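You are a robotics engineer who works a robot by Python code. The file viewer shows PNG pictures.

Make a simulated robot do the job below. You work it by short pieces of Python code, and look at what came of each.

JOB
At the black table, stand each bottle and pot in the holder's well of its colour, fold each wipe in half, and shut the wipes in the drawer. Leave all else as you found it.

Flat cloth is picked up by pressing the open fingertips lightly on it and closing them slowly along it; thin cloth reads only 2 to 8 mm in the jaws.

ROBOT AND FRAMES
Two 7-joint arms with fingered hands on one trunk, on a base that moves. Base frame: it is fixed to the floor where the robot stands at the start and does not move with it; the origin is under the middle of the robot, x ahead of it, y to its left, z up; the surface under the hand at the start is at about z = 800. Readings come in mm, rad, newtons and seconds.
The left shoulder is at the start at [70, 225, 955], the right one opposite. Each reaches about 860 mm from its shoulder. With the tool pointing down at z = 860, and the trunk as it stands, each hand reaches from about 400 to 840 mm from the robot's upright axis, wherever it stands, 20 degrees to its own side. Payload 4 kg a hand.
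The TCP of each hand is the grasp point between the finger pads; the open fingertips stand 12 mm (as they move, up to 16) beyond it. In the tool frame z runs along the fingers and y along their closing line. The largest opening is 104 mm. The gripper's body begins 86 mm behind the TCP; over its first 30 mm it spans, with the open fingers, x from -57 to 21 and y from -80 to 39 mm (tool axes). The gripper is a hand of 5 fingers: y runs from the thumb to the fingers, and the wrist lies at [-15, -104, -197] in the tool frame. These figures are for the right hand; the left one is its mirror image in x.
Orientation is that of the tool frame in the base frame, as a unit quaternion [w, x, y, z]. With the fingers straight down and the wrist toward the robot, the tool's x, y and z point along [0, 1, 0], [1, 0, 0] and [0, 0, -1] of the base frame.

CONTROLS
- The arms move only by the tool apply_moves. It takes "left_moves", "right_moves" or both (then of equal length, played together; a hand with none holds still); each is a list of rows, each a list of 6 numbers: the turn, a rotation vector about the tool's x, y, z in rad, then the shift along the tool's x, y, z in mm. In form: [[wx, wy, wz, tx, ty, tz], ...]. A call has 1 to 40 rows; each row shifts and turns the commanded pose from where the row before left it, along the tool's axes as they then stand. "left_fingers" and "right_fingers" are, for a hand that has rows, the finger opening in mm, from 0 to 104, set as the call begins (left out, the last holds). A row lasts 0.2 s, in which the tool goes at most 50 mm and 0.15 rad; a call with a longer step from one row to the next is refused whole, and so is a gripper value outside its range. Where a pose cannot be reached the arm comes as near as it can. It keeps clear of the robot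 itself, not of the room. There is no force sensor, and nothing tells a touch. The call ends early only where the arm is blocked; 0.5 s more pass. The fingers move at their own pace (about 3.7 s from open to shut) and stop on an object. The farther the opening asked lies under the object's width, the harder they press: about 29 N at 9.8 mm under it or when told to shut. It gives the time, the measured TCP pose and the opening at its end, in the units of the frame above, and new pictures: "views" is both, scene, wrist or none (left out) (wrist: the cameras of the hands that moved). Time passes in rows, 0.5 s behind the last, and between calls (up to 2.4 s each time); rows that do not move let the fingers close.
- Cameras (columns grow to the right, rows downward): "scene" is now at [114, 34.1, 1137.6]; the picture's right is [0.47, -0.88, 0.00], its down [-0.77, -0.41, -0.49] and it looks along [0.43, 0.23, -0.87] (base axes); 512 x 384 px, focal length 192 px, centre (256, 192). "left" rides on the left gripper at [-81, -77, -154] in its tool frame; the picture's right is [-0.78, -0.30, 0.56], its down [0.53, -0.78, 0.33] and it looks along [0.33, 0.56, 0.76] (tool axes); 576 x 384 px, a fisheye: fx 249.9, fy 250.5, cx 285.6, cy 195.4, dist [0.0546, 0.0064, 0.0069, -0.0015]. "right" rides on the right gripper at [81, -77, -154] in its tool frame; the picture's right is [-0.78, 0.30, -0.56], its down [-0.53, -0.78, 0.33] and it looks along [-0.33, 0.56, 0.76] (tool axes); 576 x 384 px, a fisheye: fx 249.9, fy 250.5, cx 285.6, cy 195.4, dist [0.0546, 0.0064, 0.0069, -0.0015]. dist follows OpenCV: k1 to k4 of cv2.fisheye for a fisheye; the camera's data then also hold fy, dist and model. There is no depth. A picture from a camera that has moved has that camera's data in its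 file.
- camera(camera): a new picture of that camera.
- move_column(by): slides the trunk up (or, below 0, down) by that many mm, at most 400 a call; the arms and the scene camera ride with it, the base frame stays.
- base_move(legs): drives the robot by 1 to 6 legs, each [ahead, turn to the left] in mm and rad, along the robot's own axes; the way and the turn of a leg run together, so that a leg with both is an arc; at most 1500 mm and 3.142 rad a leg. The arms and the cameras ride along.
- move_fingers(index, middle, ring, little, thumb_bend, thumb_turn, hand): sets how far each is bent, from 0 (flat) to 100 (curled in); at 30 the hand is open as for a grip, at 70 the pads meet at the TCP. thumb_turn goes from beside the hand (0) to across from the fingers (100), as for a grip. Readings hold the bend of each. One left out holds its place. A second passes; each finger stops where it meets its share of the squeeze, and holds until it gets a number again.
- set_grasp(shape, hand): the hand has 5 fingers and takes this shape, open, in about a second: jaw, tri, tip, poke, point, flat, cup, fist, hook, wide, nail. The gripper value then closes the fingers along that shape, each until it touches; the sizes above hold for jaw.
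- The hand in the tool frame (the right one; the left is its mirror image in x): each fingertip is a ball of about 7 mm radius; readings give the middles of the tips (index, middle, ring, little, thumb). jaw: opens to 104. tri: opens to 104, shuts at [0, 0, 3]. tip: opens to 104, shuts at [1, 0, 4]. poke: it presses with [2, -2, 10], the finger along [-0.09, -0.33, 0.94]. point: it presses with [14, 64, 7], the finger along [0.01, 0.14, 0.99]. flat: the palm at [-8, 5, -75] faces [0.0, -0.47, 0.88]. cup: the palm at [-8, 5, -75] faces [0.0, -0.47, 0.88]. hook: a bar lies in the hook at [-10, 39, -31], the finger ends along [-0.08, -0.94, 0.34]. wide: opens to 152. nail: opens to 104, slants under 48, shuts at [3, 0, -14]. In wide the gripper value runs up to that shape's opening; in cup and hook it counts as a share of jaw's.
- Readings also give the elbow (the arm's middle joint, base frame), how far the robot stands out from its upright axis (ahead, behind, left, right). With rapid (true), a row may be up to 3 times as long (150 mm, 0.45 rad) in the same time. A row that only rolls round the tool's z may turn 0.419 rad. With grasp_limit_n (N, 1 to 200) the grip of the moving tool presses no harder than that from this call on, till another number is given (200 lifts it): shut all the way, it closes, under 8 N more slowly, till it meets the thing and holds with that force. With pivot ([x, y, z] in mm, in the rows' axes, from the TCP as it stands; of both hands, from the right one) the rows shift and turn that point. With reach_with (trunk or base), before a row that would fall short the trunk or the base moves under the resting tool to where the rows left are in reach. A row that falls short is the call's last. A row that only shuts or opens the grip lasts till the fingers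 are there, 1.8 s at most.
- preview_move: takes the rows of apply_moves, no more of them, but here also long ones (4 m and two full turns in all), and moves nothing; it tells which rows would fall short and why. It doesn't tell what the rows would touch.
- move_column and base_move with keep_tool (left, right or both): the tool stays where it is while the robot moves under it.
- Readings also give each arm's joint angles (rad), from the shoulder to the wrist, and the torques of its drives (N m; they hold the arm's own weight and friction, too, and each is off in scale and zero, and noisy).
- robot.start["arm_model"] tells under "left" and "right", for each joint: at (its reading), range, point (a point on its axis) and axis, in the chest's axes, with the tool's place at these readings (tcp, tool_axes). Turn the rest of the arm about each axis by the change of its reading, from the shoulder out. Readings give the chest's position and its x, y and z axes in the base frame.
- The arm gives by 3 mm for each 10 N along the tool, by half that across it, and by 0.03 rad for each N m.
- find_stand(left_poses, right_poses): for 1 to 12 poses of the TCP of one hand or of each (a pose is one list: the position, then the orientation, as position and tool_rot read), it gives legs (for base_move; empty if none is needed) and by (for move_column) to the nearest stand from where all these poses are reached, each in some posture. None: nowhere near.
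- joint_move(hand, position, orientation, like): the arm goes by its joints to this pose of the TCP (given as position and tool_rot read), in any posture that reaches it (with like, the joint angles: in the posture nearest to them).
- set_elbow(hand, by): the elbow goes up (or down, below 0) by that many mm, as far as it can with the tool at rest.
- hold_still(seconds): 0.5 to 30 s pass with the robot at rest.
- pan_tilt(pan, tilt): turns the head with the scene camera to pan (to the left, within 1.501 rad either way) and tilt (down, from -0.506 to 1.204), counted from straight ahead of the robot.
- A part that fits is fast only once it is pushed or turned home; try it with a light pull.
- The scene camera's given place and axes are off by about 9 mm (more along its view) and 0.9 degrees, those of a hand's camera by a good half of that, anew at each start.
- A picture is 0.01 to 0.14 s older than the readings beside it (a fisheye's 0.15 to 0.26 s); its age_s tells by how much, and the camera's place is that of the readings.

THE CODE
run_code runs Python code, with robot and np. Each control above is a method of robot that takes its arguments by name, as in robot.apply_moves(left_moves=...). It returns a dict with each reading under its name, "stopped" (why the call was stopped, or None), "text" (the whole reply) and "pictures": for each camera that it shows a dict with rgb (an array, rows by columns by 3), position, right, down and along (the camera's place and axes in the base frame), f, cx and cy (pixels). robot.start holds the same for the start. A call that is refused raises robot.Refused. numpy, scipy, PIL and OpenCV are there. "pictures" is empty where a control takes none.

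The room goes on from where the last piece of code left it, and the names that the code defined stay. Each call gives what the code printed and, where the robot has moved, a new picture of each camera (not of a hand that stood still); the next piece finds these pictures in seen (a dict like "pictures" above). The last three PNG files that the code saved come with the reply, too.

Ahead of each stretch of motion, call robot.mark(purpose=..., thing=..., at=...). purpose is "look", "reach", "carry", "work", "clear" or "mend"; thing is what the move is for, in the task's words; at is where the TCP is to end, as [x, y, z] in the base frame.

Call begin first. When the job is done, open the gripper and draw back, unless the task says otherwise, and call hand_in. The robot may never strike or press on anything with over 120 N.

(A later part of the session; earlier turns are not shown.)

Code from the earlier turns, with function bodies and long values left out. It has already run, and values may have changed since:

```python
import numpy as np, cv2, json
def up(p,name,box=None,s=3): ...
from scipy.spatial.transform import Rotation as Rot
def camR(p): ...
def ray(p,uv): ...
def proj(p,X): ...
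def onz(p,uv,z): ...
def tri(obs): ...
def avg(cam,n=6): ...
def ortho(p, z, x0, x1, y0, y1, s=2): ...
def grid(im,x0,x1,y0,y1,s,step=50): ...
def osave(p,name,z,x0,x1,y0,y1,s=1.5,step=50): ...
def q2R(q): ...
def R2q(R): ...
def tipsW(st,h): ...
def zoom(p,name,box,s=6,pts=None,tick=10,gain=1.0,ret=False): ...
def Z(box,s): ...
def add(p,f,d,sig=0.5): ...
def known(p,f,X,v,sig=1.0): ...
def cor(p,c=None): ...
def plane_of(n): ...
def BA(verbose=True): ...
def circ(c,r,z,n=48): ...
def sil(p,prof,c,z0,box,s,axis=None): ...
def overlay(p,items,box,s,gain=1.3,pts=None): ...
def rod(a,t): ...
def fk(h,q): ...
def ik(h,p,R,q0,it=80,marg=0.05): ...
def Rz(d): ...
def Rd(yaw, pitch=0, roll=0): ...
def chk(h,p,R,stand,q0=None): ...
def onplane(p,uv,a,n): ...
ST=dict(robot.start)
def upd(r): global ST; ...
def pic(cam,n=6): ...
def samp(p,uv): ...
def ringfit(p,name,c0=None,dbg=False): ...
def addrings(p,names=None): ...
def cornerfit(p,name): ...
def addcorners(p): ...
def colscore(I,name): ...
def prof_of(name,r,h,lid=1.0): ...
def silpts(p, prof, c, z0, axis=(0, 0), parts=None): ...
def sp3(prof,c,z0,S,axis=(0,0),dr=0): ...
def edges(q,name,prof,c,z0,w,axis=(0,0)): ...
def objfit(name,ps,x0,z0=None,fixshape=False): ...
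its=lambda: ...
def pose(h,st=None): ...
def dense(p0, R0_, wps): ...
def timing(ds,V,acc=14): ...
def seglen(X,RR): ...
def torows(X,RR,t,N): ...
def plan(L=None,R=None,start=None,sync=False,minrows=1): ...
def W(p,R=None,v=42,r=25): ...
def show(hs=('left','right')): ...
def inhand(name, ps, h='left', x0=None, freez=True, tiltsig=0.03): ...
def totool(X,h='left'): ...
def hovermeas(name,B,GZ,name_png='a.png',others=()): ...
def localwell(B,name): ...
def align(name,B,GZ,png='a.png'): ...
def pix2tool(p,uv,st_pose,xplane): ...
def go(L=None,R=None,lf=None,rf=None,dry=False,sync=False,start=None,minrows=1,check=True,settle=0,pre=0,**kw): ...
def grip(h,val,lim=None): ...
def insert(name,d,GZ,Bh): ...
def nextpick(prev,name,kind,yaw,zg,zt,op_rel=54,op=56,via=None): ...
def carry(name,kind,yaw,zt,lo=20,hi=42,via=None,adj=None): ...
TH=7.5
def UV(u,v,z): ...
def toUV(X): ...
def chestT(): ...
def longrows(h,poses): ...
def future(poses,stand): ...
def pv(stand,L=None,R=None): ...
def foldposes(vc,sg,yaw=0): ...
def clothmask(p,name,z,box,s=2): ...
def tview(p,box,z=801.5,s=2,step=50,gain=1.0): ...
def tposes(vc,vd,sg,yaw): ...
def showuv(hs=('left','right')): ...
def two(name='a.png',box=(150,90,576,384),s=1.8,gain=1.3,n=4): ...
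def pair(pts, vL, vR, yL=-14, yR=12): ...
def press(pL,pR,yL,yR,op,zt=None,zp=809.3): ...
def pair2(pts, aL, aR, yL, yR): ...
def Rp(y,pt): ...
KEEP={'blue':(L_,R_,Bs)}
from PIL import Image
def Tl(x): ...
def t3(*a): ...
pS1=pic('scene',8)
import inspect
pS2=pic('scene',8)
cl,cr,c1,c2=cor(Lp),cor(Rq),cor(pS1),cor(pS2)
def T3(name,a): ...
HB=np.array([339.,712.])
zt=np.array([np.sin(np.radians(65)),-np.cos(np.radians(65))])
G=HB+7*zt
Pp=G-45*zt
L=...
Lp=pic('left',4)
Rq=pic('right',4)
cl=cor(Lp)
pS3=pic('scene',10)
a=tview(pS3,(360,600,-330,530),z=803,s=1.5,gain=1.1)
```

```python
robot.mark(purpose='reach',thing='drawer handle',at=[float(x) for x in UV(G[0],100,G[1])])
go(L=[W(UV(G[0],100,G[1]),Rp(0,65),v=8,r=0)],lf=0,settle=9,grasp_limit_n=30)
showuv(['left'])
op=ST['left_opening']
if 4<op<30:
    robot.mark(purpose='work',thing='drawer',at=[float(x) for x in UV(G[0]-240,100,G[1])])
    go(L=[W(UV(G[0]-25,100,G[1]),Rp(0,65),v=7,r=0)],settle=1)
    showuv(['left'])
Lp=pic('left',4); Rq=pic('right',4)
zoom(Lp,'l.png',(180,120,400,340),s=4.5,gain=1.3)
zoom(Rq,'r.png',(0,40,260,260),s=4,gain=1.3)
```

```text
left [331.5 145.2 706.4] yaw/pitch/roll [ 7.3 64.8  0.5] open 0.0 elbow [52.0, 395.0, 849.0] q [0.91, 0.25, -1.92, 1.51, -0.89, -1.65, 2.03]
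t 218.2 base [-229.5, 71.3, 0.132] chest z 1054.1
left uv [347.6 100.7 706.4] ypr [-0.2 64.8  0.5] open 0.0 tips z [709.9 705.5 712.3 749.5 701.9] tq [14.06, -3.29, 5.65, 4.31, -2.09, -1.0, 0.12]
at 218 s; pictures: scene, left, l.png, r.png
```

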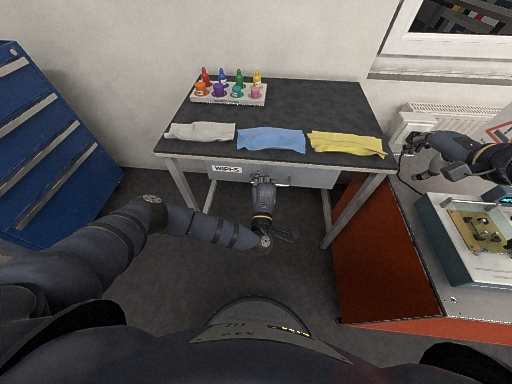

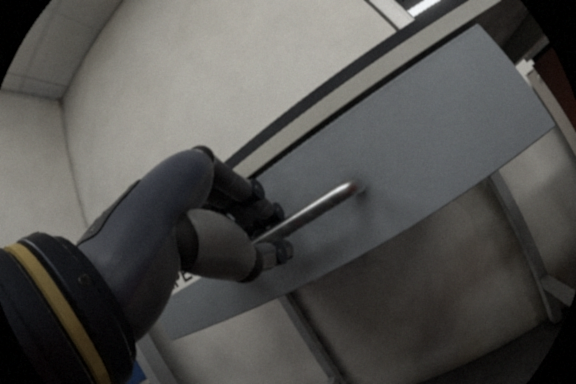

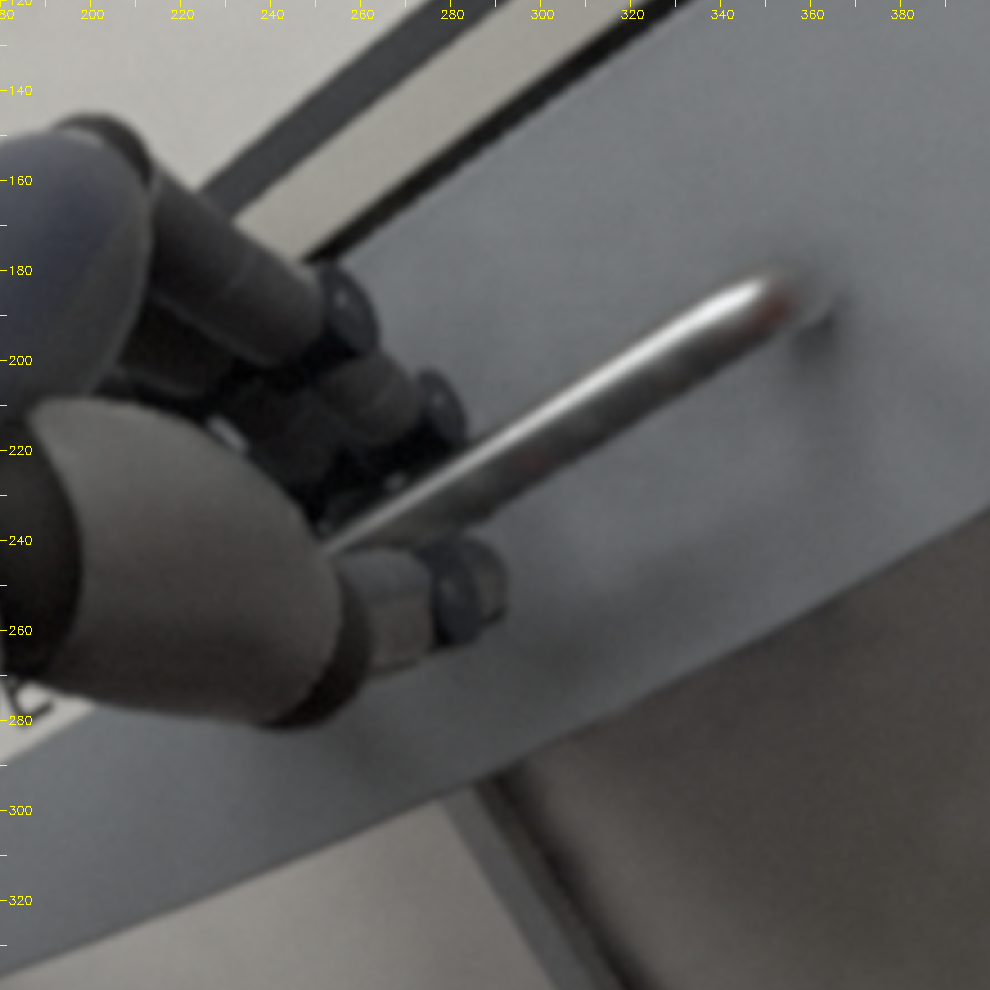

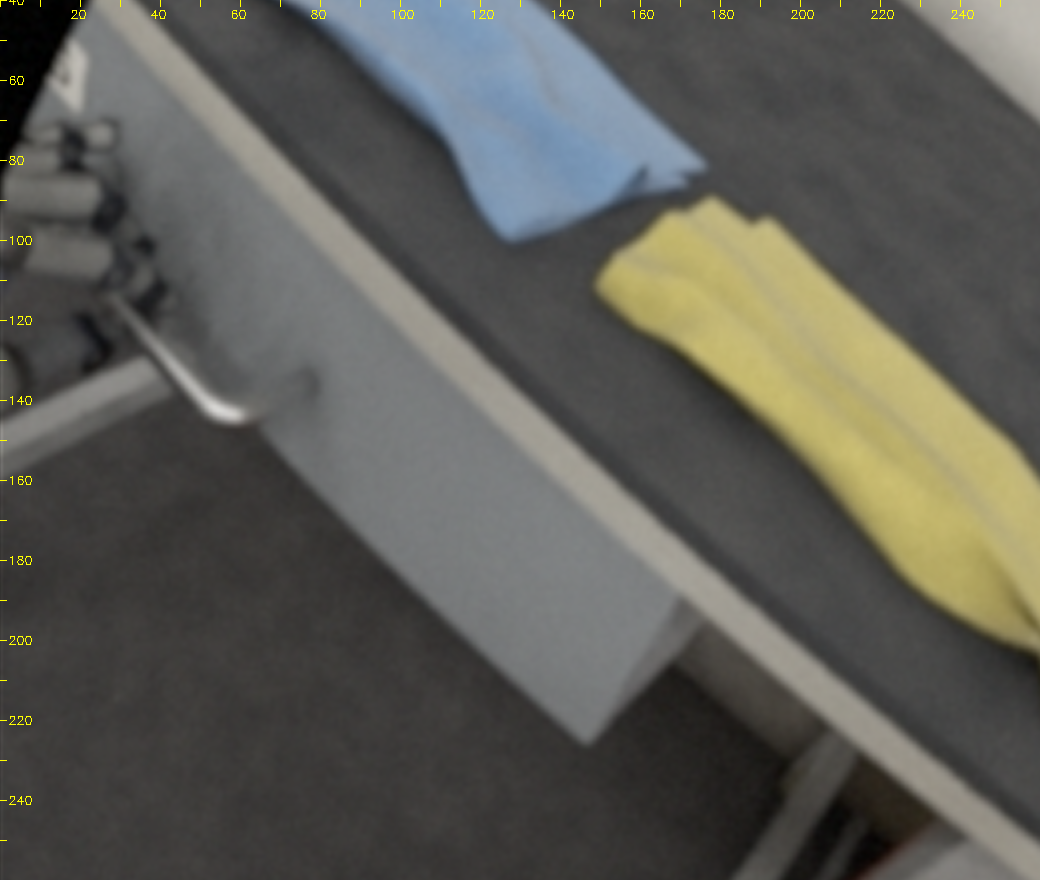

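```python
Uv=UV(1,0,0)-UV(0,0,0)
def pull(steps,h='left',Rm=None,**kw):
    Rm=Rp(0,65) if Rm is None else Rm
    rows=[[0,0,0]+(Rm.T@(Uv*s)).tolist() for s in steps]
    t=robot.preview_move(**{h+'_moves':rows})['text']
    assert t.startswith('every row'),t
    r=upd(robot.apply_moves(**{h+'_moves':rows},**kw)); print(r['stopped']); showuv([h]); return r
robot.mark(purpose='work',thing='drawer',at=[float(x) for x in UV(G[0]-240,100,G[1])])
pull([-4,-6,-8,-10])
u_now=toUV(pose('left')[0])[0]
tq=np.array(ST['left_joint torques'])
print(ST['left_bend'])
if u_now<G[0]-28+7 and ST['left_opening']<6:
    pull([-12,-18,-24,-26,-26,-26,-24,-18,-12,-6,0])
Lp=pic('left',4); Rq=pic('right',4); p=pic('scene',6)
zoom(p,'s.png',(150,110,400,300),s=4,gain=1.2)
```

```text
None
left uv [318.6 100.2 706. ] ypr [-0.1 64.9  0.2] open 0.0 tips z [708.3 704.3 709.6 746.8 701.5] tq [15.16, -2.64, 7.17, 4.39, -2.56, -1.49, 0.07]
[71.0, 72.0, 71.0, 46.0, 71.0, 100.0]
None
left uv [126.9 100.3 706.5] ypr [ 0.  64.9  0.1] open 0.0 tips z [707.9 704.8 710.5 747.3 702. ] tq [6.25, -3.69, 3.15, 9.75, -3.78, -0.31, 0.21]
at 222 s; pictures: scene, left, s.png
```

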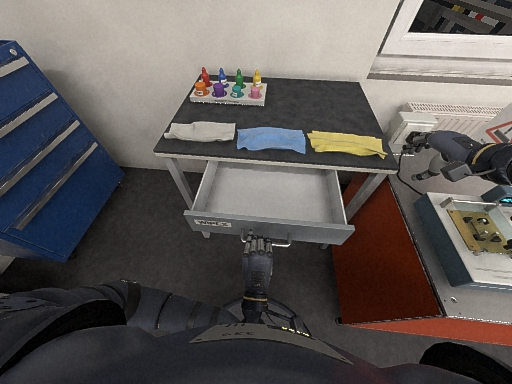

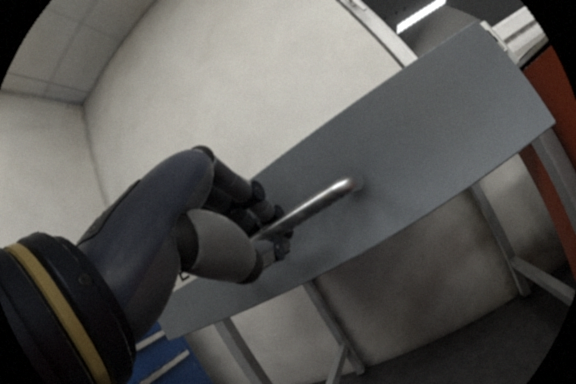

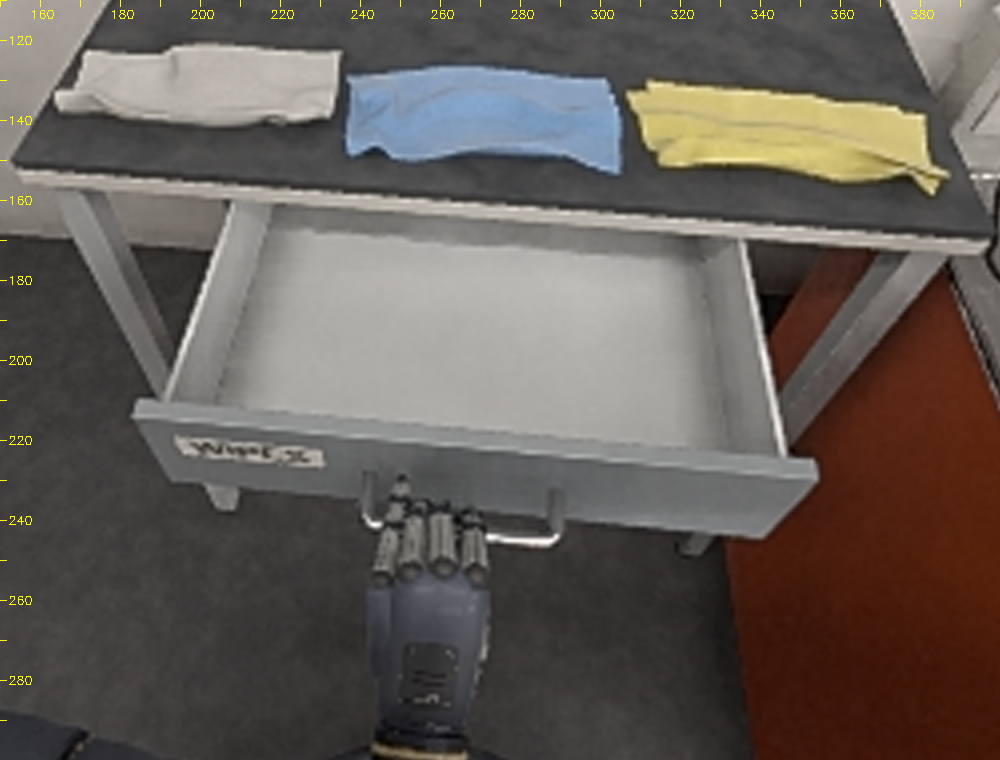

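```python
zoom(Rq,'r.png',(0,40,300,384),s=3,gain=1.4)
zoom(p,'s.png',(180,150,250,235),s=10,gain=1.2)
zoom(p,'s2.png',(300,155,370,250),s=10,gain=1.2)
print(toUV(np.array(p['position'])))
```

```text
[ -87.5  104.3 1244.9]
at 222 s; pictures: r.png, s.png, s2.png
```

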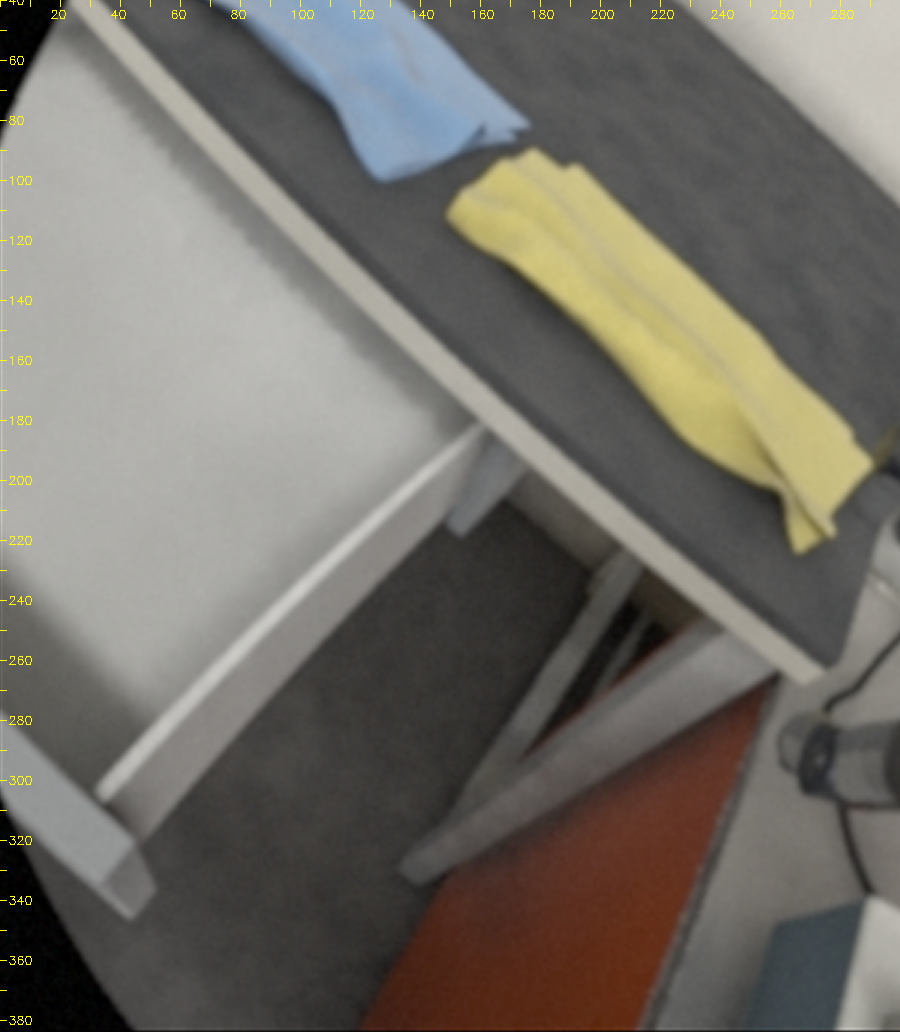

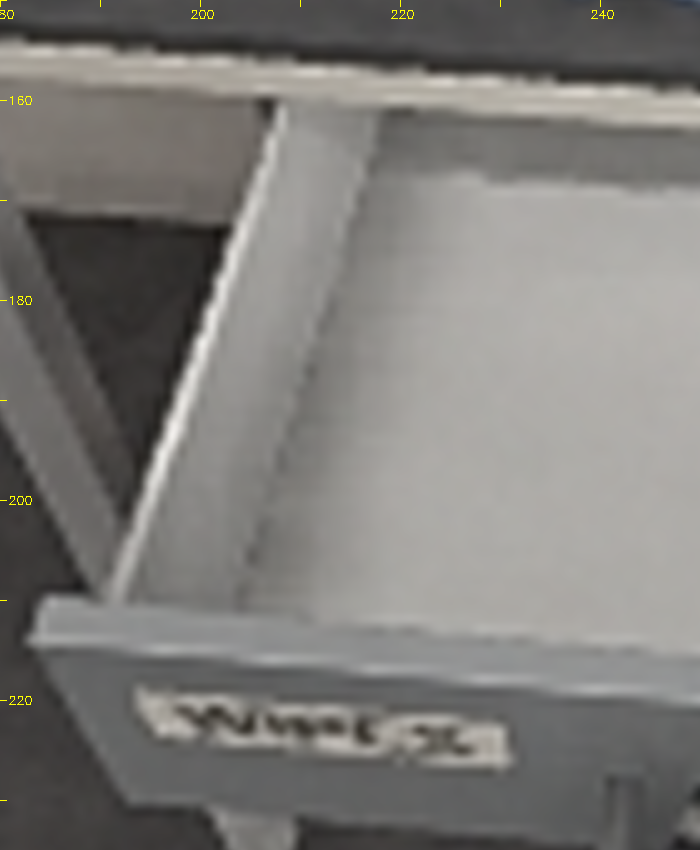

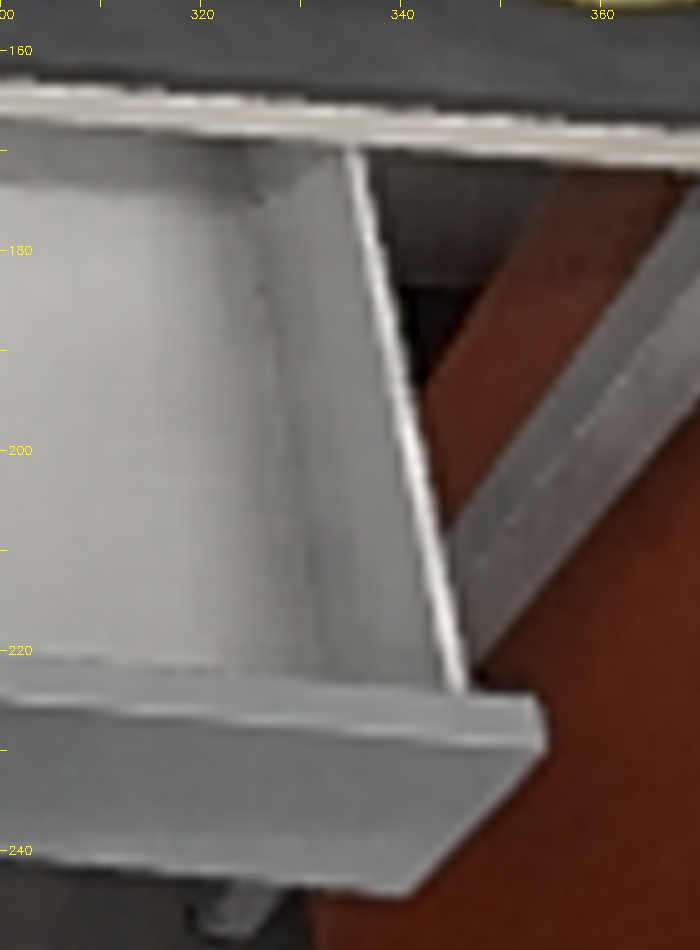

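```python
cs,cr=cor(p),cor(Rq)
T3('faceTR_front',[(cs,(354.7,229.8)),(cr,(34.5,333.5))])
T3('faceTR_back',[(cs,(353.3,224.7)),(cr,(45.5,320.5))])
T3('faceBR_front',[(cs,(340.7,244.3)),(cr,(43.5,346))])
# side wall top (right): intersect scene ray with plane from right cam's line
def rayuv(c,uv):
    a=toUV(onz(c,uv,700.)); b=toUV(onz(c,uv,760.)); return a,b
for nm,c,uvs in [('scene Rtop',cs,[(335.2,170.5),(345.8,223)]),('right Rtop',cr,[(159,182),(35,304)]),('scene Ltop',cs,[(207.8,161),(191.3,209.5)]),
   ('scene Lfloor',cs,[(217.5,162),(215,176),(208,195),(203.7,210)]),('scene Rfloor',cs,[(324.5,170),(326,184),(329,200),(332.3,222)])]:
    for z in (668,675,745,755):
        print(nm,z,[toUV(onz(c,uv,z))[:2].round(0).tolist() for uv in uvs])
```

```text
faceTR_front [ 158.  -139.9  765.9] [[-0.1, -0.1], [-0.0, 0.6]]
faceTR_back [ 172.5 -139.5  766. ] [[0.1, 0.1], [0.0, -0.4]]
faceBR_front [ 156.1 -138.9  663.3] [[-0.0, -0.0], [0.0, 0.1]]
scene Rtop 668 [[470.0, -165.0], [231.0, -166.0]]
scene Rtop 675 [[464.0, -162.0], [227.0, -163.0]]
scene Rtop 745 [[395.0, -129.0], [188.0, -130.0]]
scene Rtop 755 [[385.0, -124.0], [182.0, -125.0]]
right Rtop 668 [[461.0, -99.0], [186.0, -102.0]]
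right Rtop 675 [[455.0, -101.0], [185.0, -103.0]]
right Rtop 745 [[393.0, -117.0], [179.0, -119.0]]
right Rtop 755 [[384.0, -120.0], [178.0, -122.0]]
scene Ltop 668 [[470.0, 366.0], [230.0, 364.0]]
scene Ltop 675 [[463.0, 362.0], [226.0, 361.0]]
scene Ltop 745 [[395.0, 331.0], [187.0, 330.0]]
scene Ltop 755 [[385.0, 327.0], [181.0, 325.0]]
scene Lfloor 668 [[468.0, 323.0], [390.0, 316.0], [297.0, 321.0], [232.0, 320.0]]
scene Lfloor 675 [[461.0, 321.0], [385.0, 314.0], [292.0, 319.0], [228.0, 318.0]]
scene Lfloor 745 [[393.0, 295.0], [326.0, 289.0], [245.0, 293.0], [189.0, 292.0]]
scene Lfloor 755 [[384.0, 291.0], [318.0, 285.0], [238.0, 289.0], [183.0, 288.0]]
scene Rfloor 668 [[469.0, -122.0], [395.0, -119.0], [320.0, -122.0], [230.0, -121.0]]
scene Rfloor 675 [[462.0, -119.0], [389.0, -117.0], [315.0, -119.0], [226.0, -119.0]]
scene Rfloor 745 [[394.0, -91.0], [330.0, -89.0], [265.0, -91.0], [187.0, -91.0]]
scene Rfloor 755 [[384.0, -87.0], [321.0, -85.0], [258.0, -87.0], [182.0, -87.0]]
at 222 s; pictures: none, as the robot has not moved
```

```python
ucmd=125.3
for k,st in enumerate([[-8,-10,-10],[-9,-9,-8],[-9,-9,-8]]):
    pull(st,grasp_limit_n=14); ucmd+=sum(st)
    lag=toUV(pose('left')[0])[0]-ucmd
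    p=pic('scene',2); cs=cor(p)
    # brightness profile along the drawer floor: a back wall would show as an edge
    prof=[np.round(p['rgb'][int(round(proj(cs,UV(u_,100,673))[1])),int(round(proj(cs,UV(u_,100,673))[0]))].mean()) for u_ in range(380,480,10)]
    print('lag',round(lag,1),ST['left_bend'],prof)
    if lag>3.5 or ST['left_opening']>3: break
Lp=pic('left',4); p=pic('scene',6)
zoom(p,'s.png',(150,110,400,300),s=4,gain=1.2)
```

```text
None
left uv [ 99.1  99.8 707.9] ypr [ 0.2 65.1 -0. ] open 0.0 tips z [709.8 705.9 712.2 749.5 701.7] tq [4.31, -4.06, 1.74, 8.82, -3.06, -0.01, 0.15]
lag 1.8 [71.0, 72.0, 71.0, 45.0, 72.0, 100.0] [np.float64(171.0), np.float64(170.0), np.float64(170.0), np.float64(168.0), np.float64(164.0), np.float64(171.0), np.float64(111.0), np.float64(110.0), np.float64(106.0), np.float64(97.0)]
None
left uv [ 73.   99.8 707.9] ypr [ 0.4 65.1 -0.1] open 0.0 tips z [708.5 705.4 711.5 751.2 701.2] tq [2.21, -2.73, 0.51, 8.45, -2.78, 0.2, 0.19]
lag 1.7 [71.0, 72.0, 71.0, 44.0, 71.0, 100.0] [np.float64(168.0), np.float64(169.0), np.float64(168.0), np.float64(168.0), np.float64(167.0), np.float64(170.0), np.float64(113.0), np.float64(108.0), np.float64(108.0), np.float64(98.0)]
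None
left uv [ 46.3  99.8 707.9] ypr [ 0.4 65.1 -0.1] open 0.0 tips z [708.5 705.4 711.5 751.2 701.2] tq [1.4, -3.67, 0.09, 7.89, -2.79, 0.31, 0.18]
lag 1.0 [71.0, 72.0, 71.0, 44.0, 71.0, 100.0] [np.float64(167.0), np.float64(168.0), np.float64(168.0), np.float64(165.0), np.float64(159.0), np.float64(161.0), np.float64(99.0), np.float64(96.0), np.float64(94.0), np.float64(71.0)]
at 225 s; pictures: scene, left, s.png
```

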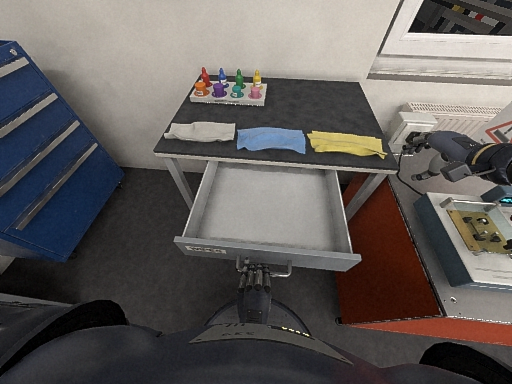

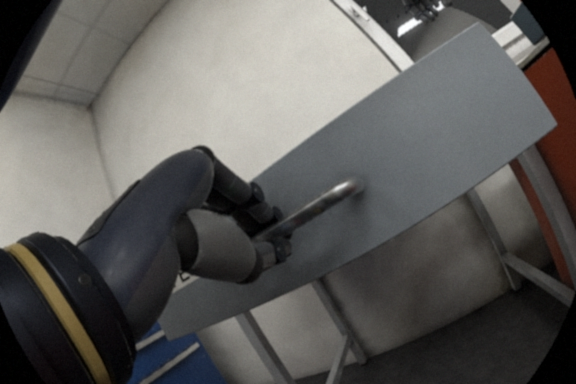

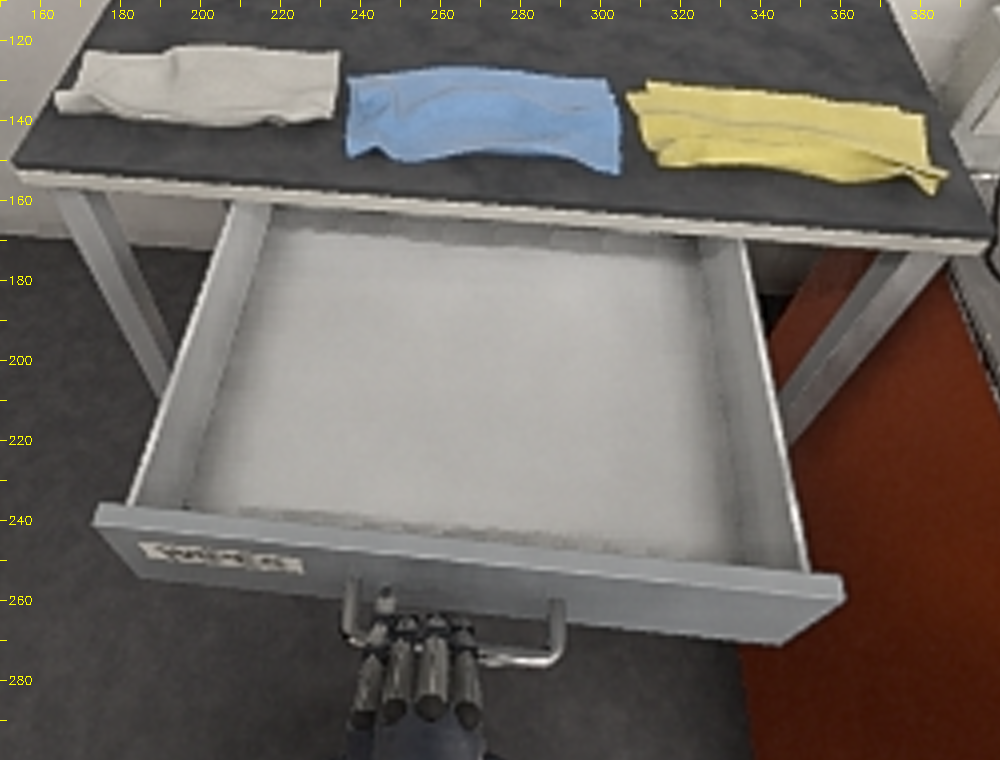

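```python
for nm in ('A0','A1','A2','A3'):
    o=globals()[nm]; print(nm,type(o),list(o.keys())[:6] if isinstance(o,dict) else '')
ims=[]
for nm in ('A1','A2'):
    o=globals()[nm]
    o=o['scene'] if 'scene' in o else o
    try: ims.append(tview(o,(360,760,-330,530),z=801.5,s=1.3,gain=1.1))
    except Exception as e: print(e)
Image.fromarray(np.vstack(ims).astype(np.uint8)).save('t.png')
```

```text
A0 <class 'dict'> ['scene', 'left', 'right']
A1 <class 'dict'> ['scene', 'left', 'right']
A2 <class 'dict'> ['scene', 'left', 'right']
A3 <class 'dict'> ['scene', 'left', 'right']
at 225 s; pictures: t.png
```

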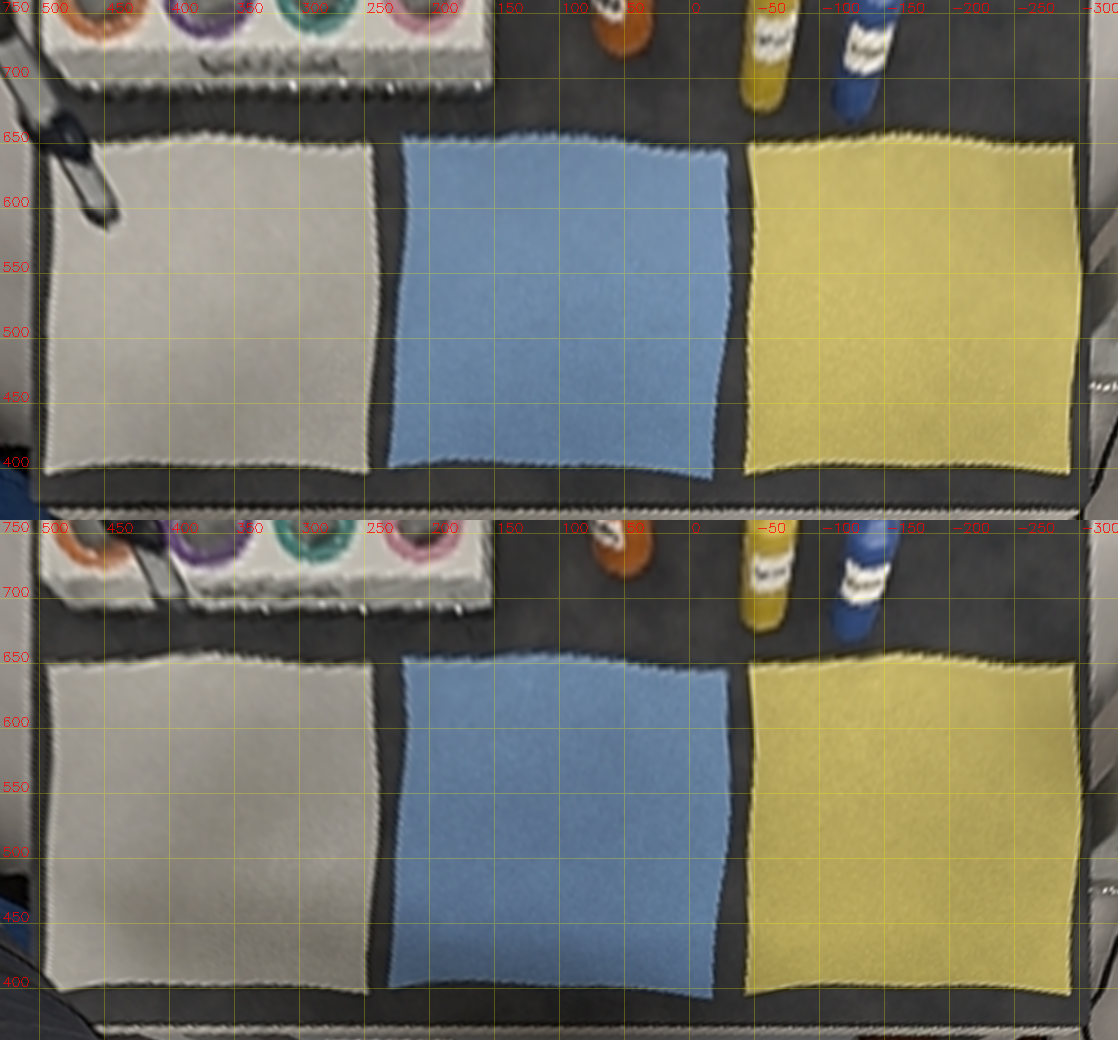

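```python
kb=KEEP['blue']; print(type(kb),len(kb))
ims=[]
for q in (kb if isinstance(kb,(list,tuple)) else kb.values()):
    ims.append(tview(q,(370,580,-50,270),z=803,s=3,gain=1.3))
Image.fromarray(np.vstack(ims[:2]).astype(np.uint8)).save('t.png')
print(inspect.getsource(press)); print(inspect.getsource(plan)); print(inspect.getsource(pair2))
```

```text
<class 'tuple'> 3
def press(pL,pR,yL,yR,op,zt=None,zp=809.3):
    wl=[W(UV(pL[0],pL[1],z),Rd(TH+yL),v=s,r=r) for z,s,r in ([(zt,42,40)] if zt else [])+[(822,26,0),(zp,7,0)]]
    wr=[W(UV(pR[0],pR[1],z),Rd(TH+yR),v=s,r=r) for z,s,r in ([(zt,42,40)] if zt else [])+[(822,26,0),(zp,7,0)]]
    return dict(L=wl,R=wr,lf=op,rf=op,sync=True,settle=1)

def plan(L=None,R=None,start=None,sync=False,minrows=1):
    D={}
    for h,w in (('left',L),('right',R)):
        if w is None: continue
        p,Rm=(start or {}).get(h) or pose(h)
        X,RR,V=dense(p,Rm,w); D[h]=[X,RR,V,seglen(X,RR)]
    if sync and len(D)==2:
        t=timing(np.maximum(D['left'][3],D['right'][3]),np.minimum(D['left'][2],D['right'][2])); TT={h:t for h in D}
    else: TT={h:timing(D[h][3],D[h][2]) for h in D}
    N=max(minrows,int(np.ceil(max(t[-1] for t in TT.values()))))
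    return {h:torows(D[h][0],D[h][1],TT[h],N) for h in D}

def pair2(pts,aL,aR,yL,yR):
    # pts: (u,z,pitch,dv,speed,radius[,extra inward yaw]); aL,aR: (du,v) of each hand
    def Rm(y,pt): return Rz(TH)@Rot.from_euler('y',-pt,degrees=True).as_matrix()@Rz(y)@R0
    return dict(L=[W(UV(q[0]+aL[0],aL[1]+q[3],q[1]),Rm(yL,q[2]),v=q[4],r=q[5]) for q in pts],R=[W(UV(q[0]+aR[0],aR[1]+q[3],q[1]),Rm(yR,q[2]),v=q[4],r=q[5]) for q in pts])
at 225 s; pictures: t.png
```

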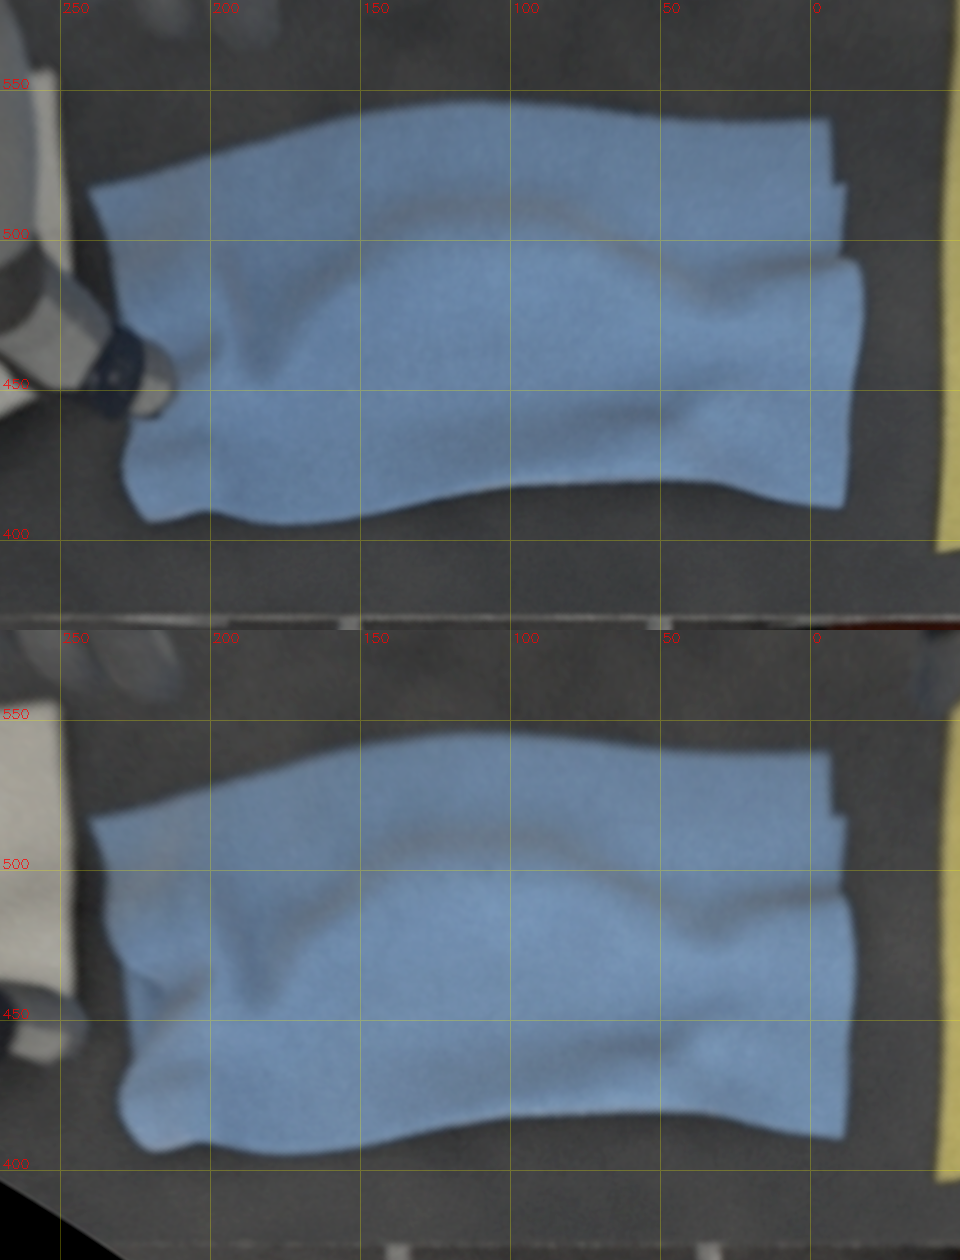

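```python
L=[W(UV(16,100,721),Rp(0,65),v=16,r=10),W(UV(14,108,795),Rp(-1,54),v=36,r=40),W(UV(120,140,868),Rp(-4,34),v=46,r=70),W(UV(385,200,872),Rp(-10,6),v=46,r=35),W(UV(417,203,830),Rp(-10,2),v=20,r=0)]
R=[W(UV(380,-20,885),Rp(10,8),v=30,r=40),W(UV(420,11,830),Rp(10,2),v=16,r=0)]
pl=go(L=L,R=R,dry=True,pre=5,settle=2)
# later poses from this stand
for nm,vl,vr in (('blue',203,11),):
    seq=[(417,812,2),(380,830,15),(310,790,15),(275,745,12),(185,695,3),(185,800,3)]
    print(pv((-218,96.4,0.06,1054),L=[(UV(120,140,868),Rp(-4,34))]+[(UV(u_,vl,z_),Rp(-10,pt)) for u_,z_,pt in seq],R=[(UV(380,-20,885),Rp(10,8))]+[(UV(u_,vr,z_),Rp(10,pt)) for u_,z_,pt in seq]))
```

```text
25 rows; left hand would fall short: row 11, 12, 13, 14, 15, 16, 17, 18, 19, 20, 21, 22, 23 (row 11: the arm would meet the robot's body; short by 33.0 mm and 0.105 rad; another posture of the arm reaches the last pose; with reach_with the robot looks for a place from which the rows are in reach)
left fingertips at the last pose, as now bent (base frame): [[389.0, 249.0, 828.0], [386.0, 264.0, 828.0], [391.0, 281.0, 831.0], [430.0, 295.0, 844.0], [379.0, 254.0, 829.0]]
right fingertips at the last pose, as now bent (base frame): [[446.0, 82.0, 828.0], [450.0, 66.0, 828.0], [456.0, 51.0, 832.0], [462.0, 36.0, 844.0], [381.0, 55.0, 826.0]]
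left hand would fall short: row 1, 2, 3, 4, 5, 6, 7 (row 1: the arm would meet the robot's body; short by 95.0 mm and 0.297 rad; another posture of the arm reaches the last pose; with reach_with the robot looks for a place from which the rows are in reach)
at 225 s; pictures: scene
```

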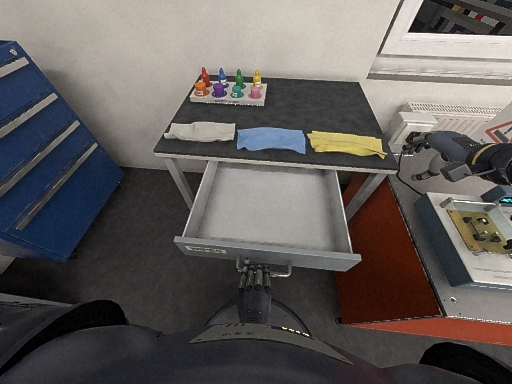

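```python
def tryp(L=None,R=None,**kw):
    pl=plan(L,R,None,kw.get('sync',False),1); args={h+'_moves':pl[h][0] for h in pl}
    t=robot.preview_move(**args)['text']
    return len(next(iter(args.values()))),t.split('\nleft fingertips')[0].split('\nright fingertips')[0][:330]
for (v1,z1,p1,u2,v2,z2,p2) in [(108,815,68,150,140,830,55),(108,812,72,200,150,835,50),(150,815,68,180,190,830,52),(170,815,65,150,230,835,50)]:
    L=[W(UV(16,100,721),Rp(0,65),v=16,r=10),W(UV(20,v1,z1),Rp(0,p1),v=36,r=35),W(UV(u2,v2,z2),Rp(-2,p2),v=46,r=70),W(UV(340,200,868),Rp(-8,20),v=46,r=40),W(UV(405,203,856),Rp(-10,5),v=36,r=15),W(UV(417,203,830),Rp(-10,2),v=20,r=0)]
    print((v1,z1,p1,u2,v2,z2,p2),tryp(L=L))
```

```text
(108, 815, 68, 150, 140, 830, 55) (18, "left hand would fall short: row 8, 9, 10, 11, 12, 13, 14, 15, 16, 17, 18 (row 8: the arm would meet the robot's body; short by 43.0 mm and 0.07 rad; another posture of the arm reaches the last pose; with reach_with the robot looks for a place from which the rows are in reach)")
(108, 812, 72, 200, 150, 835, 50) (18, "left hand would fall short: row 8, 9, 10, 11, 12, 13, 14, 15, 16, 17, 18 (row 8: the arm would meet the robot's body; short by 36.0 mm and 0.07 rad; another posture of the arm reaches the last pose; with reach_with the robot looks for a place from which the rows are in reach)")
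(150, 815, 68, 180, 190, 830, 52) (18, "left hand would fall short: row 8, 9, 10, 11, 12, 13, 14, 15, 16, 17, 18 (row 8: the arm would meet the robot's body; short by 36.0 mm and 0.07 rad; another posture of the arm reaches the last pose; with reach_with the robot looks for a place from which the rows are in reach)")
(170, 815, 65, 150, 230, 835, 50) (18, "left hand would fall short: row 7, 8, 9, 10, 11, 12, 13, 14, 15, 16, 17, 18 (row 7: the arm would meet the robot's body; short by 4.0 mm and 0.0 rad; another posture of the arm reaches the last pose; with reach_with the robot looks for a place from which the rows are in reach)")
at 225 s; pictures: scene
```

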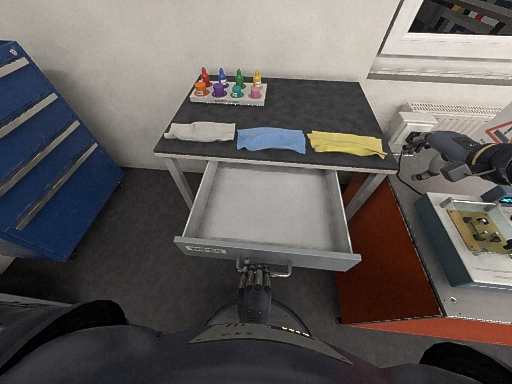

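```python
print(ST['left_joint angles'],toUV(np.array(ST['left_elbow'])))
for (v1,z1,y1,p1,u2,v2,z2,y2,p2) in [(200,800,-20,65,90,260,835,-35,55),(230,790,-30,65,90,290,830,-40,55),(180,775,-35,65,60,240,830,-55,58),(260,770,-20,65,50,340,830,-30,55),(150,780,-40,68,80,180,830,-60,60)]:
    L=[W(UV(16,100,721),Rp(0,65),v=16,r=10),W(UV(15,v1,z1),Rd(TH+y1,p1),v=40,r=35),W(UV(u2,v2,z2),Rd(TH+y2,p2),v=46,r=50),W(UV(330,215,872),Rd(TH-18,20),v=46,r=60),W(UV(405,203,856),Rp(-10,5),v=36,r=15),W(UV(417,203,830),Rp(-10,2),v=20,r=0)]
    print((v1,z1,y1,p1,u2,v2,z2,y2,p2),tryp(L=L))
```

```text
[0.035, 0.36, -1.696, 1.859, -1.784, -1.71, 1.616] [-139.5  418.8  739. ]
(200, 800, -20, 65, 90, 260, 835, -35, 55) (19, 'left hand would fall short: row 8, 9, 10, 11, 12, 13, 14, 15, 16, 17, 18 (row 8: joint 4 at its end (1 is at the shoulder); short by 41.0 mm and 0.122 rad; another posture of the arm reaches the last pose; with reach_with the robot looks for a place from which the rows are in reach)')
(230, 790, -30, 65, 90, 290, 830, -40, 55) (20, 'left hand would fall short: row 10, 11, 12, 13, 14, 15, 16, 17, 18 (row 10: joint 4 at its end (1 is at the shoulder); short by 22.0 mm and 0.052 rad; another posture of the arm reaches the last pose; with reach_with the robot looks for a place from which the rows are in reach)')
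(180, 775, -35, 65, 60, 240, 830, -55, 58) (23, 'left hand would fall short: row 12, 13, 14, 15, 16, 17, 18, 19, 20, 21 (row 12: joint 4 at its end (1 is at the shoulder); short by 4.0 mm and 0.017 rad; another posture of the arm reaches the last pose; with reach_with the robot looks for a place from which the rows are in reach)')
(260, 770, -20, 65, 50, 340, 830, -30, 55) (21, 'left hand would fall short: row 10, 11, 12, 13, 14, 15, 16, 17, 18, 19, 20 (row 10: joint 4 at its end (1 is at the shoulder); short by 32.0 mm and 0.087 rad; another posture of the arm reaches the last pose; with reach_with the robot looks for a place from which the rows are in reach)')
(150, 780, -40, 68, 80, 180, 830, -60, 60) (24, 'left hand would fall short: row 14 (row 14: joint 4 at its end (1 is at the shoulder); short by 11.0 mm and 0.052 rad; another posture of the arm reaches the last pose; with reach_with the robot looks for a place from which the rows are in reach)')
at 225 s; pictures: scene
```

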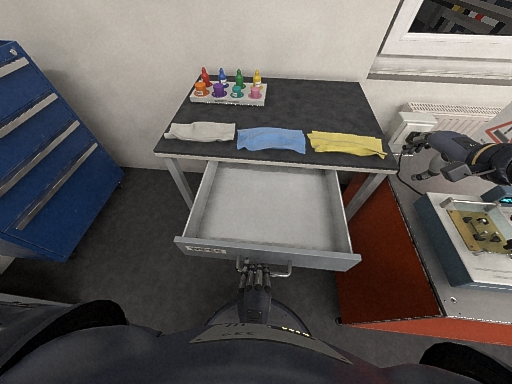

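```python
def handpts(h,op):
    g=op/2+8; P=[]
    for x in (6,-11,-28): P+= [(x,g,4,8),(x,g*0.75+14,-20,9),(x,g*0.5+32,-48,10),(x,28,-90,12)]
    P+=[(-43,max(g,35),-14,8),(-45,48,-50,10),(-45,28,-90,12)]
    P+=[(0,-g,3,8),(0,-g*0.8-12,-25,11),(0,-g*0.4-34,-60,19),(0,-60,-100,21),(-38,-45,-105,20),(-38,-10,-100,20),(-20,-70,-150,36),(-15,-104,-197,42),(81,-77,-154,25),(85,-85,-178,25),(40,-100,-195,14)]
    P=np.array(P,float)
    if h=='left': P[:,0]*=-1
    return P
def boxes(opn=300):
    f=378-opn
    return {'front':(f,f+16,-140,341,662,766),'handle':(f-45,f,24,176,705,719),'sideL':(f+16,460,320,329,665,760),'sideR':(f+16,460,-127,-118,665,760),'floor':(f,470,-127,329,660,673),'table':(374,980,-309,505,772,800)}
def clear(h,rows,op,opn=300,skip=0,names=None):
    p,Rm=pose(h); P=handpts(h,op); best={}
    for i,r in enumerate(rows):
        r=np.array(r); p=p+Rm@r[3:]; Rm=Rm@Rot.from_rotvec(r[:3]).as_matrix()
        if i<skip: continue
        X=np.array([toUV(p+Rm@q[:3]) for q in P])
        for nm,b in boxes(opn).items():
            lo=np.array(b[0::2]); hi=np.array(b[1::2])
            d=np.linalg.norm(np.maximum(0,np.maximum(lo-X,X-hi)),axis=1)-P[:,3]
            j=int(d.argmin())
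            if nm not in best or d[j]<best[nm][0]: best[nm]=(round(float(d[j]),1),i,P[j,:3].round(0).tolist())
    return {k:v for k,v in best.items() if v[0]<40}
for (v1,z1,y1,p1,u2,v2,z2,y2,p2,u3,v3,z3,y3,p3) in [(140,785,-35,68,85,160,828,-52,62,250,180,845,-35,38),(140,790,-35,68,90,160,830,-48,62,260,180,845,-30,38),(150,785,-35,70,90,180,830,-50,65,260,190,845,-32,42)]:
    L=[W(UV(16,100,721),Rp(0,65),v=16,r=10),W(UV(15,v1,z1),Rd(TH+y1,p1),v=40,r=35),W(UV(u2,v2,z2),Rd(TH+y2,p2),v=46,r=40),W(UV(u3,v3,z3),Rd(TH+y3,p3),v=46,r=60),W(UV(392,203,866),Rp(-10,6),v=42,r=22),W(UV(417,203,830),Rp(-10,2),v=20,r=0)]
    print(tryp(L=L)); print(clear('left',plan(L,None)['left'][0],48,skip=2))
```

```text
(23, 'every row is in reach')
{'front': (18.2, 9, [-0.0, -32.0, 3.0]), 'handle': (19.3, 4, [-0.0, -32.0, 3.0]), 'table': (17.9, 22, [-0.0, -32.0, 3.0])}
(22, 'left hand would fall short: row 12 (row 12: joint 4 at its end (1 is at the shoulder); short by 44.0 mm and 0.14 rad; another posture of the arm reaches the last pose; with reach_with the robot looks for a place from which the rows are in reach)')
{'front': (24.1, 9, [-0.0, -32.0, 3.0]), 'handle': (19.3, 4, [-0.0, -32.0, 3.0]), 'table': (17.9, 21, [-0.0, -32.0, 3.0])}
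(23, 'every row is in reach')
{'front': (19.2, 9, [-0.0, -32.0, 3.0]), 'handle': (18.9, 4, [-0.0, -32.0, 3.0]), 'table': (17.9, 22, [-0.0, -32.0, 3.0])}
at 225 s; pictures: scene
```

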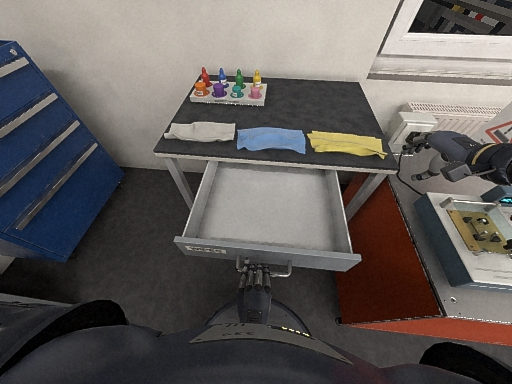

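```python
R=[W(UV(380,-20,885),Rp(10,8),v=30,r=40),W(UV(420,11,830),Rp(10,2),v=16,r=0)]
pl=plan(L,R)
def chain(p,Rm,poses):
    rows=[]
    for p2,R2 in poses:
        rows.append(np.r_[Rot.from_matrix(Rm.T@R2).as_rotvec(),Rm.T@(np.array(p2)-p)].tolist()); p,Rm=np.array(p2),R2
    return rows
def seqs(items):
    return [(UV(u_,vc+96,z_),Rp(-10,pt)) for u_,vc,z_,pt in items],[(UV(u_,vc-96,z_),Rp(10,pt)) for u_,vc,z_,pt in items]
items=[(417,107,812,2),(380,107,830,15),(275,100,745,12),(185,100,693,3),(185,100,800,3),(380,365,870,3),(445,372,812,2),(400,200,850,15),(290,140,730,12),(225,140,700,5),(230,140,810,5),(380,-150,870,3),(435,-157,812,2),(400,0,850,15),(290,60,730,12),(265,60,705,10)]
a,b=seqs(items)
rl=pl['left'][0]+chain(UV(417,203,830),Rp(-10,2),a); rr=pl['right'][0]+chain(UV(420,11,830),Rp(10,2),b)
print(len(pl['left'][0]),len(rl))
try: print(robot.preview_move(left_moves=rl,right_moves=rr)['text'][:900])
except Exception as e: print(e)
```

```text
23 39
right hand would fall short: row 39 (row 39: joint 5 at its end (1 is at the shoulder); short by 20.0 mm and 0.017 rad; another posture of the arm reaches the last pose; with reach_with the robot looks for a place from which the rows are in reach)
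left fingertips at the last pose, as now bent (base frame): [[244.0, 183.0, 704.0], [241.0, 198.0, 703.0], [246.0, 215.0, 708.0], [282.0, 229.0, 726.0], [235.0, 188.0, 703.0]]
right fingertips at the last pose, as now bent (base frame): [[299.0, 15.0, 707.0], [303.0, -1.0, 707.0], [308.0, -17.0, 712.0], [313.0, -31.0, 725.0], [235.0, -12.0, 696.0]]
at 225 s; pictures: scene
```

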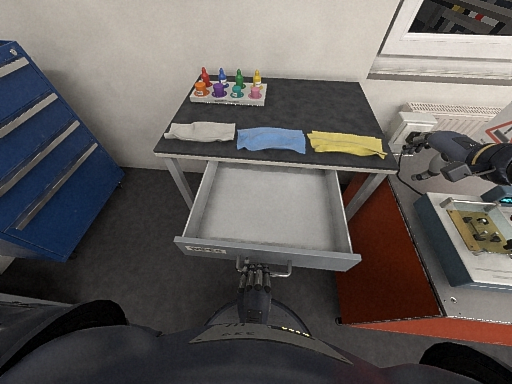

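```python
robot.mark(purpose='reach',thing='blue wipe',at=[float(x) for x in UV(417,203,830)])
r=go(L=L,R=R,lf=48,rf=48,pre=5,settle=2)
print(r['stopped']); showuv()
Lp=pic('left',4); Rq=pic('right',4)
a=tview(Rq,(360,580,-50,270),z=803,s=3,gain=1.3)
b=tview(Lp,(360,580,-50,270),z=803,s=3,gain=1.3)
Image.fromarray(np.vstack([a,b]).astype(np.uint8)).save('t.png')
zoom(Lp,'l.png',(180,120,400,340),s=4,gain=1.3)
zoom(Rq,'r.png',(176,120,396,340),s=4,gain=1.3)
```

```text
left [386.2 254.5 830.8] yaw/pitch/roll [-2.8  2.   0.3] open 47.9 elbow [71.0, 502.0, 1078.0] q [1.67, 0.59, -1.8, 1.64, 1.04, -1.0, 1.09]
right [415.1  65.4 830. ] yaw/pitch/roll [17.6  2.3 -0.2] open 48.4 elbow [175.0, -260.0, 1002.0] q [1.38, 0.54, -1.4, 1.6, -2.27, 1.22, -2.2]
t 232.6 base [-229.5, 71.3, 0.132] chest z 1053.8
None
left uv [416.1 201.9 830.8] ypr [-10.3   2.    0.3] open 47.9 tips z [827.2 827.7 832.3 844.7 826.8] tq [17.41, 0.22, 7.99, -0.91, -0.8, 0.55, 0.06]
right uv [420.1  10.7 830. ] ypr [10.1  2.3 -0.2] open 48.4 tips z [826.9 827.7 831.2 843.5 825.7] tq [17.81, 0.08, 6.36, 1.49, -0.63, -0.6, 0.15]
at 233 s; pictures: scene, right, left, t.png, l.png, r.png
```

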